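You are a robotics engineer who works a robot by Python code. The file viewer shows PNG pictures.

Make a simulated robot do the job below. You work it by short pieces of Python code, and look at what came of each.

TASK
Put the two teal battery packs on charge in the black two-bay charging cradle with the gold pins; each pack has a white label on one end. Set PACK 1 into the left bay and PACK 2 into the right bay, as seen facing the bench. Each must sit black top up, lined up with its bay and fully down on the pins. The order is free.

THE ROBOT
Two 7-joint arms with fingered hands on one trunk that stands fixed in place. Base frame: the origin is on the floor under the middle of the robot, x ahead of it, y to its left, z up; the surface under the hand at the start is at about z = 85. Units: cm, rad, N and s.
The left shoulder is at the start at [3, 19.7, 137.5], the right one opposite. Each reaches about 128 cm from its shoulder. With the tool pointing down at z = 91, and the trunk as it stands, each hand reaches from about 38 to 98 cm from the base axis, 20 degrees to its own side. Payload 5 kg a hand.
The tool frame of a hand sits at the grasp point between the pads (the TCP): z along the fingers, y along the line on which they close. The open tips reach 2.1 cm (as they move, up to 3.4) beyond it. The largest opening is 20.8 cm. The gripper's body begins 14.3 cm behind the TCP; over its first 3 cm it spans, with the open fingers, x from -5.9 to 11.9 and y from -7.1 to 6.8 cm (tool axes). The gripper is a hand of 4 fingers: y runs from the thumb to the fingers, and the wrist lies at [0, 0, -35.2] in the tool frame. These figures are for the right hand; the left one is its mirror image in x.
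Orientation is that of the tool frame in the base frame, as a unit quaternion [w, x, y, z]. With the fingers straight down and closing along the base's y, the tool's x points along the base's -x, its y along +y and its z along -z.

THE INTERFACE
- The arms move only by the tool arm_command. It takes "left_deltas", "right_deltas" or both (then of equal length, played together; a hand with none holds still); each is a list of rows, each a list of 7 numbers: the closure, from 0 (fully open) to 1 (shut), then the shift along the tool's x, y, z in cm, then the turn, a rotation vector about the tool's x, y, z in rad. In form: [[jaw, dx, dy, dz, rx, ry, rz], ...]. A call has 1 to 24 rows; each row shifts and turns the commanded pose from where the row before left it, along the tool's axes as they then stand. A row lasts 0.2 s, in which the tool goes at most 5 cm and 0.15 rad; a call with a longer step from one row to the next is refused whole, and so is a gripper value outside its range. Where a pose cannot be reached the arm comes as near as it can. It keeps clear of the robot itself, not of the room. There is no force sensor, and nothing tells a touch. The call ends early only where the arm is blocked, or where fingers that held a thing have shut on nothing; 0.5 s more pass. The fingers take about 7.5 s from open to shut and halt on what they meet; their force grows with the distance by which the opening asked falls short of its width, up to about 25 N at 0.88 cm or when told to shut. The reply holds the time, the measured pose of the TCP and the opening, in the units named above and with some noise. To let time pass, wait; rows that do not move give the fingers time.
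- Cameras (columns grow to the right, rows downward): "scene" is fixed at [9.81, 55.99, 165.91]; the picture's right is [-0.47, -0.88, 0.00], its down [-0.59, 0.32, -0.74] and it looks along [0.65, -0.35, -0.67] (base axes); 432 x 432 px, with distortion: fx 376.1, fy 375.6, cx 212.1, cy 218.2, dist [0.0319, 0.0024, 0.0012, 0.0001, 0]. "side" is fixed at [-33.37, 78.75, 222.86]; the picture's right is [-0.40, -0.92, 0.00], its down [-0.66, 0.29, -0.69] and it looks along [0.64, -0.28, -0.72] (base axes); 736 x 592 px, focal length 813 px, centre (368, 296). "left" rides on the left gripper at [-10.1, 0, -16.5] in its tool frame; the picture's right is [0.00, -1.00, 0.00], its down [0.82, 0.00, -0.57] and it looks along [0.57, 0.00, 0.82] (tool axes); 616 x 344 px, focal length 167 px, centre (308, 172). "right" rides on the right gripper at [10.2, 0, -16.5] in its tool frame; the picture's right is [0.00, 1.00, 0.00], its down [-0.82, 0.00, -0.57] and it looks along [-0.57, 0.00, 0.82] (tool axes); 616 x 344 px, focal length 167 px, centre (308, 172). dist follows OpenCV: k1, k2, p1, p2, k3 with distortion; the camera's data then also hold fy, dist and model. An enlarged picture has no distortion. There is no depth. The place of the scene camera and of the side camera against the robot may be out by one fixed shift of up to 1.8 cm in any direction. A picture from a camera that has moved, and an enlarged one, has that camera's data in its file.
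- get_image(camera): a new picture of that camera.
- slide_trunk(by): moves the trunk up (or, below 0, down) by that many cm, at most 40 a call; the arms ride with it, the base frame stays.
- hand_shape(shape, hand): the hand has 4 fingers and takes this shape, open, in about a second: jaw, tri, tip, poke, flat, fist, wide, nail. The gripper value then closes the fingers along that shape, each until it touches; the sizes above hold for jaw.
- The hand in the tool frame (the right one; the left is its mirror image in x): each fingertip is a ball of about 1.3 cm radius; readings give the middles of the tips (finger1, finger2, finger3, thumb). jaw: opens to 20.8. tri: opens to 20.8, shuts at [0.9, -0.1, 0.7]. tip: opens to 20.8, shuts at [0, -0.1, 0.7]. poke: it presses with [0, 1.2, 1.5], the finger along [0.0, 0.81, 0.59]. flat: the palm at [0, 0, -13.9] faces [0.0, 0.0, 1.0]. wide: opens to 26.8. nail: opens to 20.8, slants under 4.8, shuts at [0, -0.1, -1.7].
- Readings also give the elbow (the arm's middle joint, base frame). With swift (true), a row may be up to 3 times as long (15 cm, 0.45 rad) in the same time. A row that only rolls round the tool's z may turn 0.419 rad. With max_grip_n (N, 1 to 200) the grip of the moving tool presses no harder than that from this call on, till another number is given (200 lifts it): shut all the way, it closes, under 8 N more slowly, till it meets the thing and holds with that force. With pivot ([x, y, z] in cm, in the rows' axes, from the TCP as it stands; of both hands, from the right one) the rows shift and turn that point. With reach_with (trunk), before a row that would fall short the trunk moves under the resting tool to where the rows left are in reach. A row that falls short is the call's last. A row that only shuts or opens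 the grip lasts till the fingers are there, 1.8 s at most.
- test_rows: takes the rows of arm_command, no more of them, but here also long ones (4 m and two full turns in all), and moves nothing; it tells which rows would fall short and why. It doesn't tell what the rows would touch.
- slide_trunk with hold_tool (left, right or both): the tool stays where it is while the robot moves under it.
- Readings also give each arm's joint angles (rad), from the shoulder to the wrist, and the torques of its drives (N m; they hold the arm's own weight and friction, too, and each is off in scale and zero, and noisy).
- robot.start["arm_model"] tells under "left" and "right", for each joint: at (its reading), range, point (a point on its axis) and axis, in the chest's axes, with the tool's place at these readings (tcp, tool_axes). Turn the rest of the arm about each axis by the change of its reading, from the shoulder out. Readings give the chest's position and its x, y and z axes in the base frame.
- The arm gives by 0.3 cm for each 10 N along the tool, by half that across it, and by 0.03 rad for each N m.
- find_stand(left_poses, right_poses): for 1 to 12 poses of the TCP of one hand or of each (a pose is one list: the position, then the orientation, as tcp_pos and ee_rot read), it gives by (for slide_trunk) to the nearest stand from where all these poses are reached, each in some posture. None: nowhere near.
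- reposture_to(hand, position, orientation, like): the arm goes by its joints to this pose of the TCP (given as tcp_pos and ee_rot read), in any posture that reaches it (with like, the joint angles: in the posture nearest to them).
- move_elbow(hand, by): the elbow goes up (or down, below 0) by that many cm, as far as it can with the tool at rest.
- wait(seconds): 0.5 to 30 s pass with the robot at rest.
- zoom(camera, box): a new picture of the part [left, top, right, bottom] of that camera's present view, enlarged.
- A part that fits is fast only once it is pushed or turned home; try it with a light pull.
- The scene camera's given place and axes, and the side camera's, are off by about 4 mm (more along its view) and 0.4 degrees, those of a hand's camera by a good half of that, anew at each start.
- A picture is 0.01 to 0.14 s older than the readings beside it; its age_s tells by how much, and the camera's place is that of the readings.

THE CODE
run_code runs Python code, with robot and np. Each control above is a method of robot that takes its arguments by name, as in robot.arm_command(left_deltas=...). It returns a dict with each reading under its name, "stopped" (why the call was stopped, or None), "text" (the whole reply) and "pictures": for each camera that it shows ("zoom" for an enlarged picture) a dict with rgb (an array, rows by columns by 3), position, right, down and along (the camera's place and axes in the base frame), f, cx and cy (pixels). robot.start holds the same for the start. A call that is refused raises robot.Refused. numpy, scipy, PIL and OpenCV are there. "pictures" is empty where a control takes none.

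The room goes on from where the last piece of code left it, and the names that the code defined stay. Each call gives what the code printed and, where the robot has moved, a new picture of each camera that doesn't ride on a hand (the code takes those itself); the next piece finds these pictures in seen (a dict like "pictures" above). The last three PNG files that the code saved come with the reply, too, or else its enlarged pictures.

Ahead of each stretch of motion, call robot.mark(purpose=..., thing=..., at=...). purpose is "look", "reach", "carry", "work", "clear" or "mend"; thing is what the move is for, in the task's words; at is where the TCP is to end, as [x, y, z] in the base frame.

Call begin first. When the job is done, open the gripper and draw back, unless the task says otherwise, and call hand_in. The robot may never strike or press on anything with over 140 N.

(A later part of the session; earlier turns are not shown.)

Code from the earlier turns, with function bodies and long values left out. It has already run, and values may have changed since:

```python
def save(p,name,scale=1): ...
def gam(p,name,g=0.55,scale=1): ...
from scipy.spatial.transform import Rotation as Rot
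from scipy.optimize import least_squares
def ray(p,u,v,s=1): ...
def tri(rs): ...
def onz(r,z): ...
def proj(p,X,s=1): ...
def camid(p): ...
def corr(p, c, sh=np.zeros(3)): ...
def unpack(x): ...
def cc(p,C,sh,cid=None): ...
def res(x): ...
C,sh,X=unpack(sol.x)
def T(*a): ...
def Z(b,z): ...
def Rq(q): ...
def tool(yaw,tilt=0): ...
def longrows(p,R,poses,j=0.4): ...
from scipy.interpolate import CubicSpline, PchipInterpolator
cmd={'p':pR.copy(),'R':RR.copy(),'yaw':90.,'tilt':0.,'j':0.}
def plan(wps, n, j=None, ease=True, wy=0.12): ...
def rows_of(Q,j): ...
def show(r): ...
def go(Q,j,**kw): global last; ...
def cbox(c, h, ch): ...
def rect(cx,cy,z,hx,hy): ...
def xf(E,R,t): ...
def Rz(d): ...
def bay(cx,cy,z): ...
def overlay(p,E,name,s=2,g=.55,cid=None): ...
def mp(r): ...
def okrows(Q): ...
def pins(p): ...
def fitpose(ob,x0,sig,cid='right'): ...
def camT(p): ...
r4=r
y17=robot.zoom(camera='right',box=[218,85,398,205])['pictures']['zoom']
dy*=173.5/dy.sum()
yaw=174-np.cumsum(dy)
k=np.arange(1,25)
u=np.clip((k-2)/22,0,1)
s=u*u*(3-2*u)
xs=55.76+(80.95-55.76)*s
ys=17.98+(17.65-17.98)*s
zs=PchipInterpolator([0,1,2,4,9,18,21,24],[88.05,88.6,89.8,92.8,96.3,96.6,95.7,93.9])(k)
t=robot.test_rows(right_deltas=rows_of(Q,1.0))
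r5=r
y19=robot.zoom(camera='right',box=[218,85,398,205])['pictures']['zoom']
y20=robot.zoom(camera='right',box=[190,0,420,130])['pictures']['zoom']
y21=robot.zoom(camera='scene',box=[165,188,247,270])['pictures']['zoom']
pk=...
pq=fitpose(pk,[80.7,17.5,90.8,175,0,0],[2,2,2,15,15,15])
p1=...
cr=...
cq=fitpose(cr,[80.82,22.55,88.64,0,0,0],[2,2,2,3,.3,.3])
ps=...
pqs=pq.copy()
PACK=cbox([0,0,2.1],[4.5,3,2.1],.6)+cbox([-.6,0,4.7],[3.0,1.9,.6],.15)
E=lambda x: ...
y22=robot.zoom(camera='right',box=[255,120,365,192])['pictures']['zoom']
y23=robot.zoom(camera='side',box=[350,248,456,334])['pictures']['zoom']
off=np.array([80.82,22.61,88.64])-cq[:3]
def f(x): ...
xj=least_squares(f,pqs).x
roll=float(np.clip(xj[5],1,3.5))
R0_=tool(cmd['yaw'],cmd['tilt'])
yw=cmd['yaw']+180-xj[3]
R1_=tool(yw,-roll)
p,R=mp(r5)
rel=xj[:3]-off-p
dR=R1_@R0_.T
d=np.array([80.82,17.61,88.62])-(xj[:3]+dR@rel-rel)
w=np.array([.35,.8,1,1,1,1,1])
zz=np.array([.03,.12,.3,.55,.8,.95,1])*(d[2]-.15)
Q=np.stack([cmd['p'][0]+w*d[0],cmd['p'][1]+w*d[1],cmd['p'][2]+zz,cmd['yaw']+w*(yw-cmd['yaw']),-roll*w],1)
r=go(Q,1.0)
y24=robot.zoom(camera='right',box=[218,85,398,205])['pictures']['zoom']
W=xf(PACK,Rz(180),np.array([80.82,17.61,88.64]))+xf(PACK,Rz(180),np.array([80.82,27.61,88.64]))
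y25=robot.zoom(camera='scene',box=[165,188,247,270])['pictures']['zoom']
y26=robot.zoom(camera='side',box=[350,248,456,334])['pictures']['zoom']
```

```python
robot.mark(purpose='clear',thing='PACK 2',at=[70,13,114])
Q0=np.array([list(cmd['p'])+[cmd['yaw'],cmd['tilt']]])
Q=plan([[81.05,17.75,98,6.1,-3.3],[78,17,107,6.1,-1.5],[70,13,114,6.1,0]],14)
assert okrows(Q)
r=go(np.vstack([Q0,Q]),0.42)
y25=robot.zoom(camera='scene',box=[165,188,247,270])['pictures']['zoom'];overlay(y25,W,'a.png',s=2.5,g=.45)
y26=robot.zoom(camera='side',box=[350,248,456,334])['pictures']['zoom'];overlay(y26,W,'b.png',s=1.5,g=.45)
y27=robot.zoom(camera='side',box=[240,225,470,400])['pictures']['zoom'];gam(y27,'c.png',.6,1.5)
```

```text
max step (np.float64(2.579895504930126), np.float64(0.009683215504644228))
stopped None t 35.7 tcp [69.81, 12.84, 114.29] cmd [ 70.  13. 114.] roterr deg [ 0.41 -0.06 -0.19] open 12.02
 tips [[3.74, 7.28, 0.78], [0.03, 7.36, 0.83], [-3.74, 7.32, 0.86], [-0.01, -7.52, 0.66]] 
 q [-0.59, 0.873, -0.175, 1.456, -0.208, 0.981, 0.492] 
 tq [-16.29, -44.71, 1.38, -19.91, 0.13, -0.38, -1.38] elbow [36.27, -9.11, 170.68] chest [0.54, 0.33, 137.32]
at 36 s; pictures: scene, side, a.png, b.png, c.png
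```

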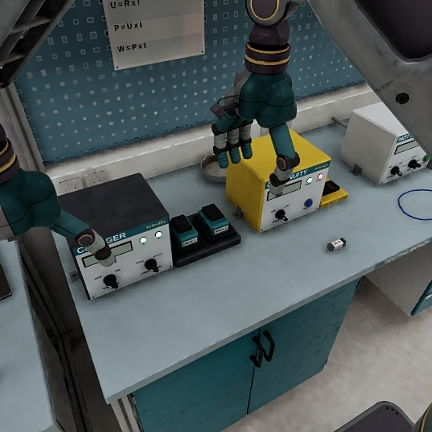

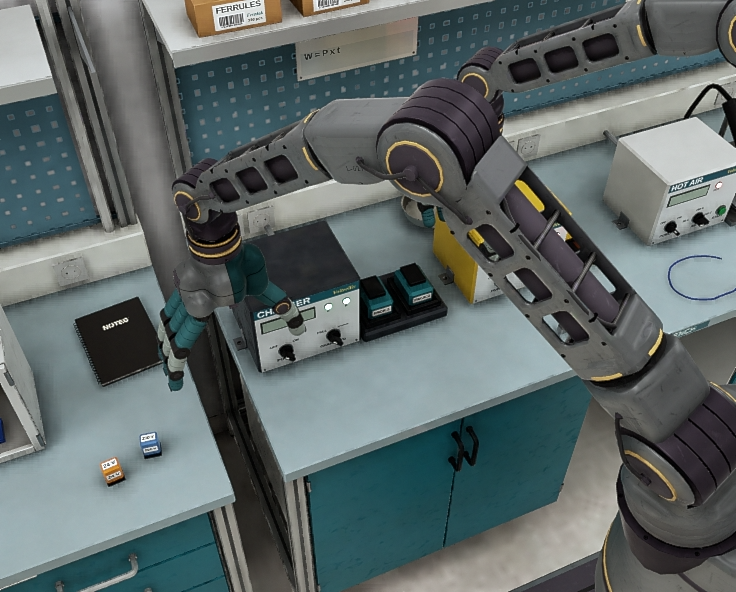

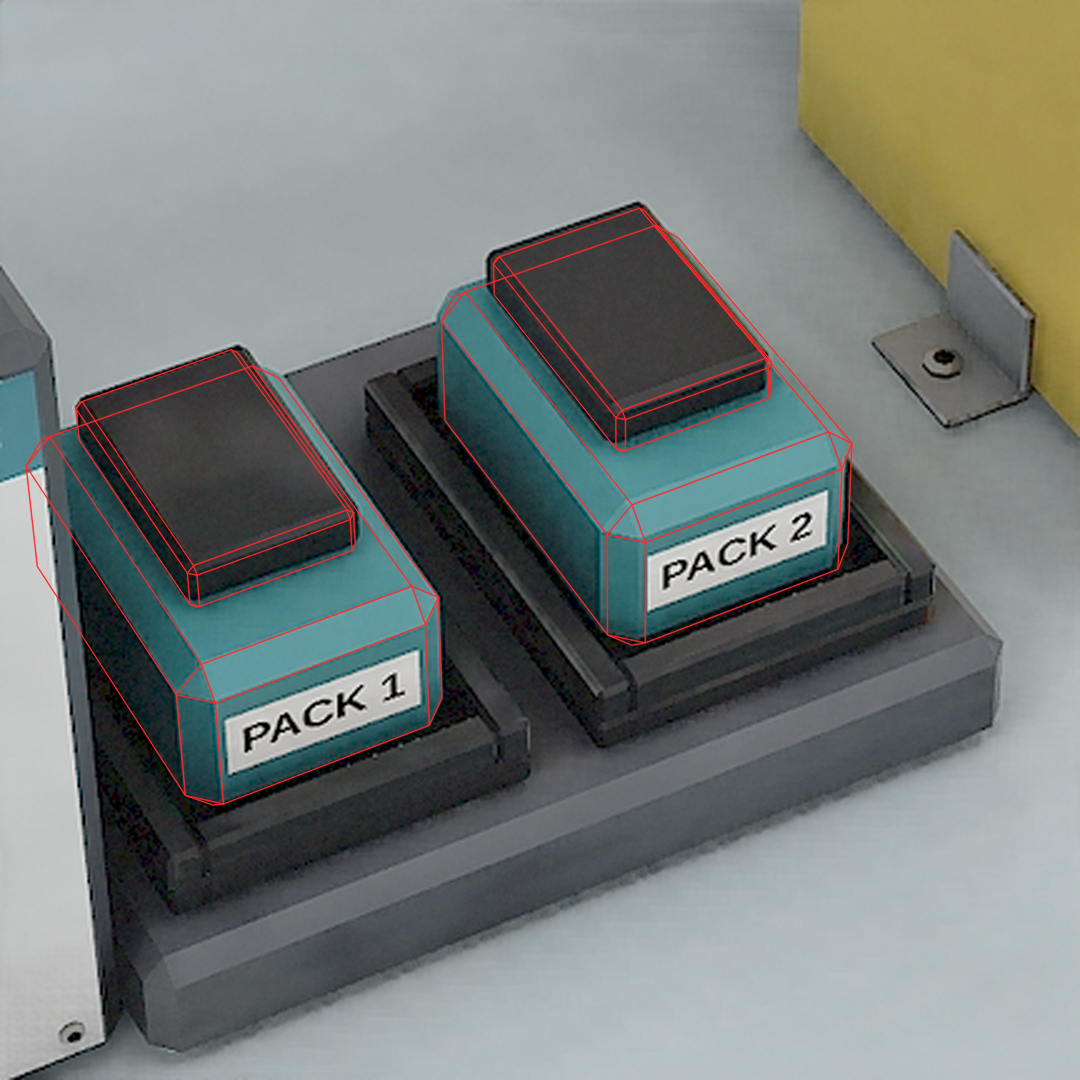

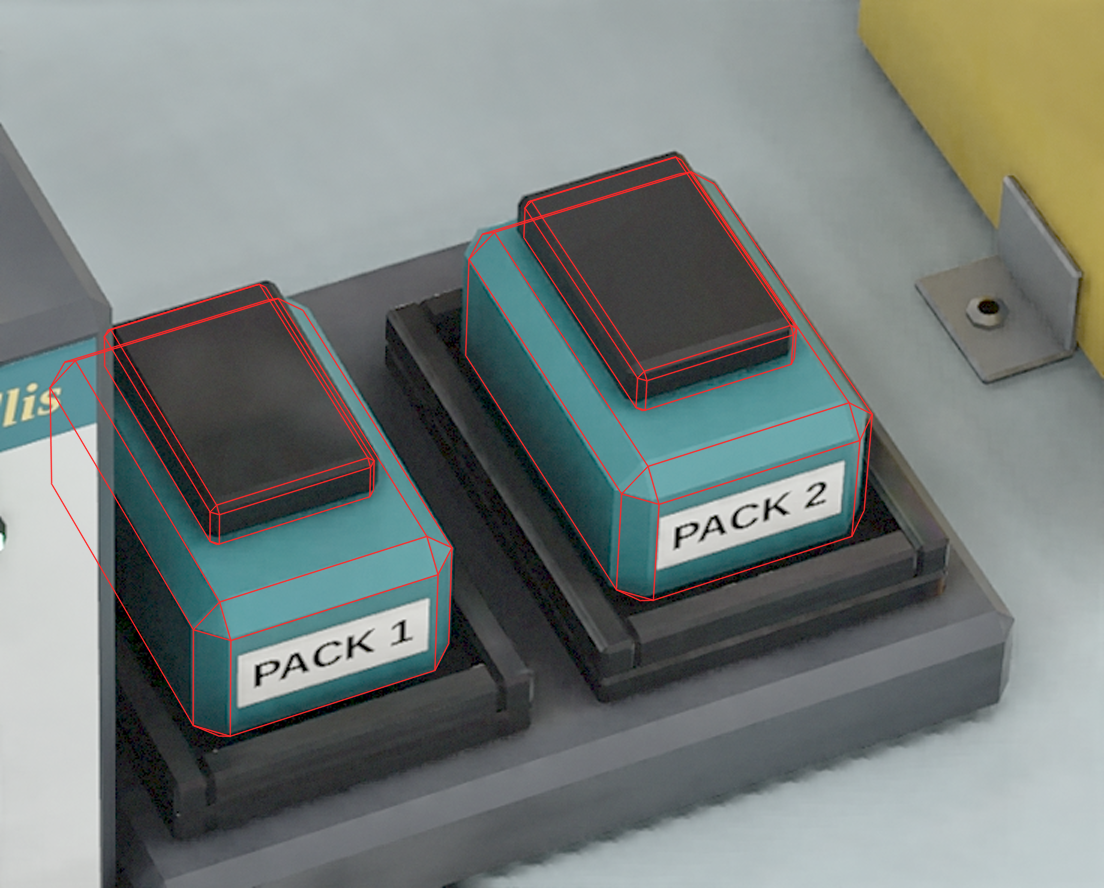

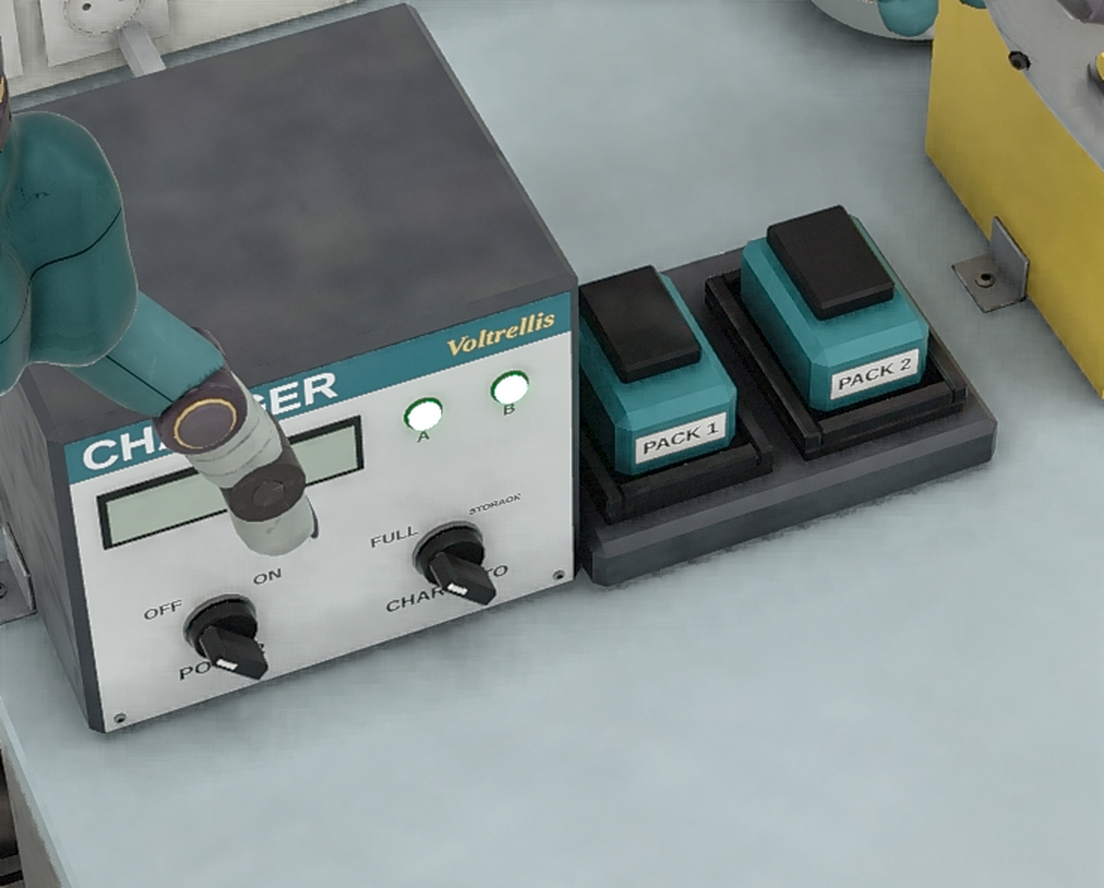

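```python
H=robot.get_image(camera='right')['pictures']['right']
uv=proj(cc(H,C,sh,'right'),np.array([[80.8,22.6,91]]))[0];print(uv)
y28=robot.zoom(camera='right',box=[int(uv[0]-70),max(0,int(uv[1]-55)),int(uv[0]+70),int(uv[1]+50)])['pictures']['zoom']
overlay(y28,W+bay(80.82,17.61,88.62)+bay(80.82,27.61,88.62),'a.png',g=.45);gam(y28,'b.png',.45,2)
```

```text
[367.4   66.96]
at 36 s; pictures: a.png, b.png
```

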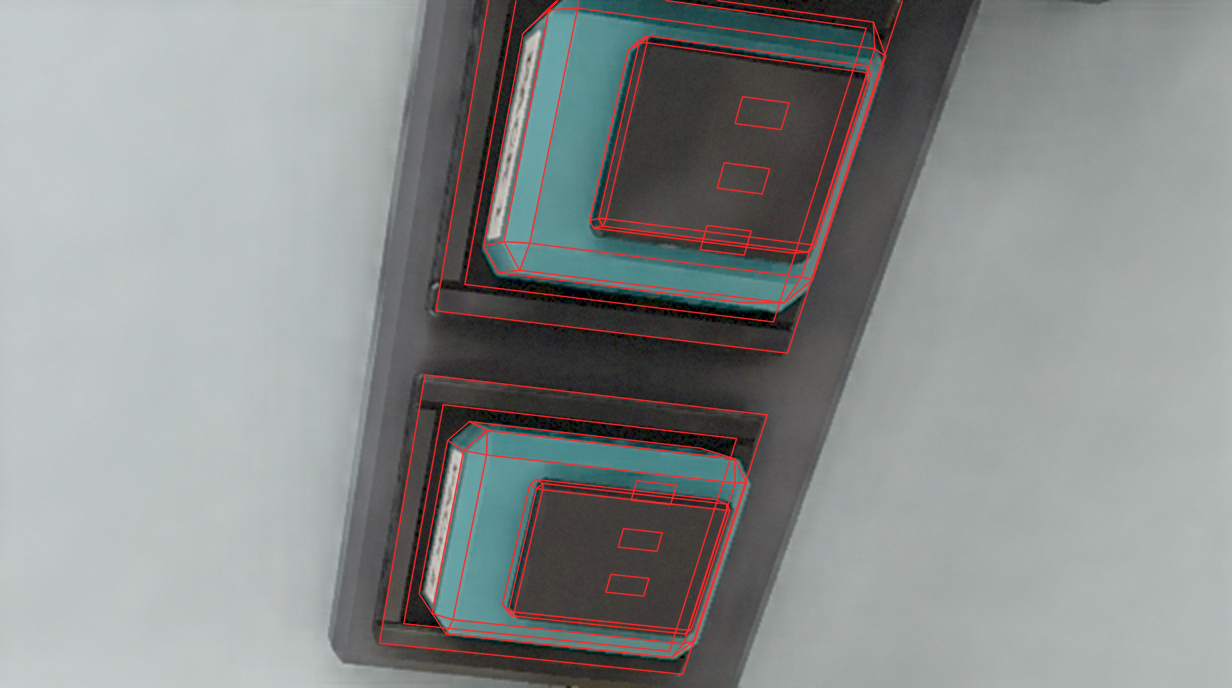

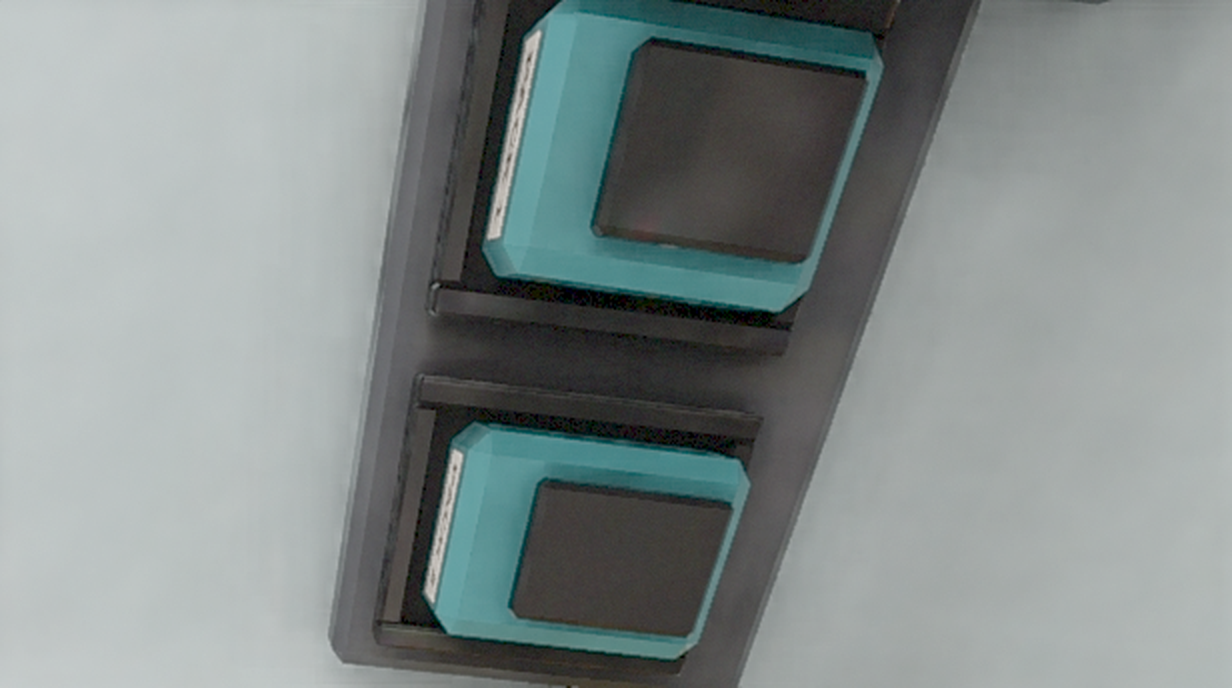

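Request:
hand_in()

```text
Handed in.
```

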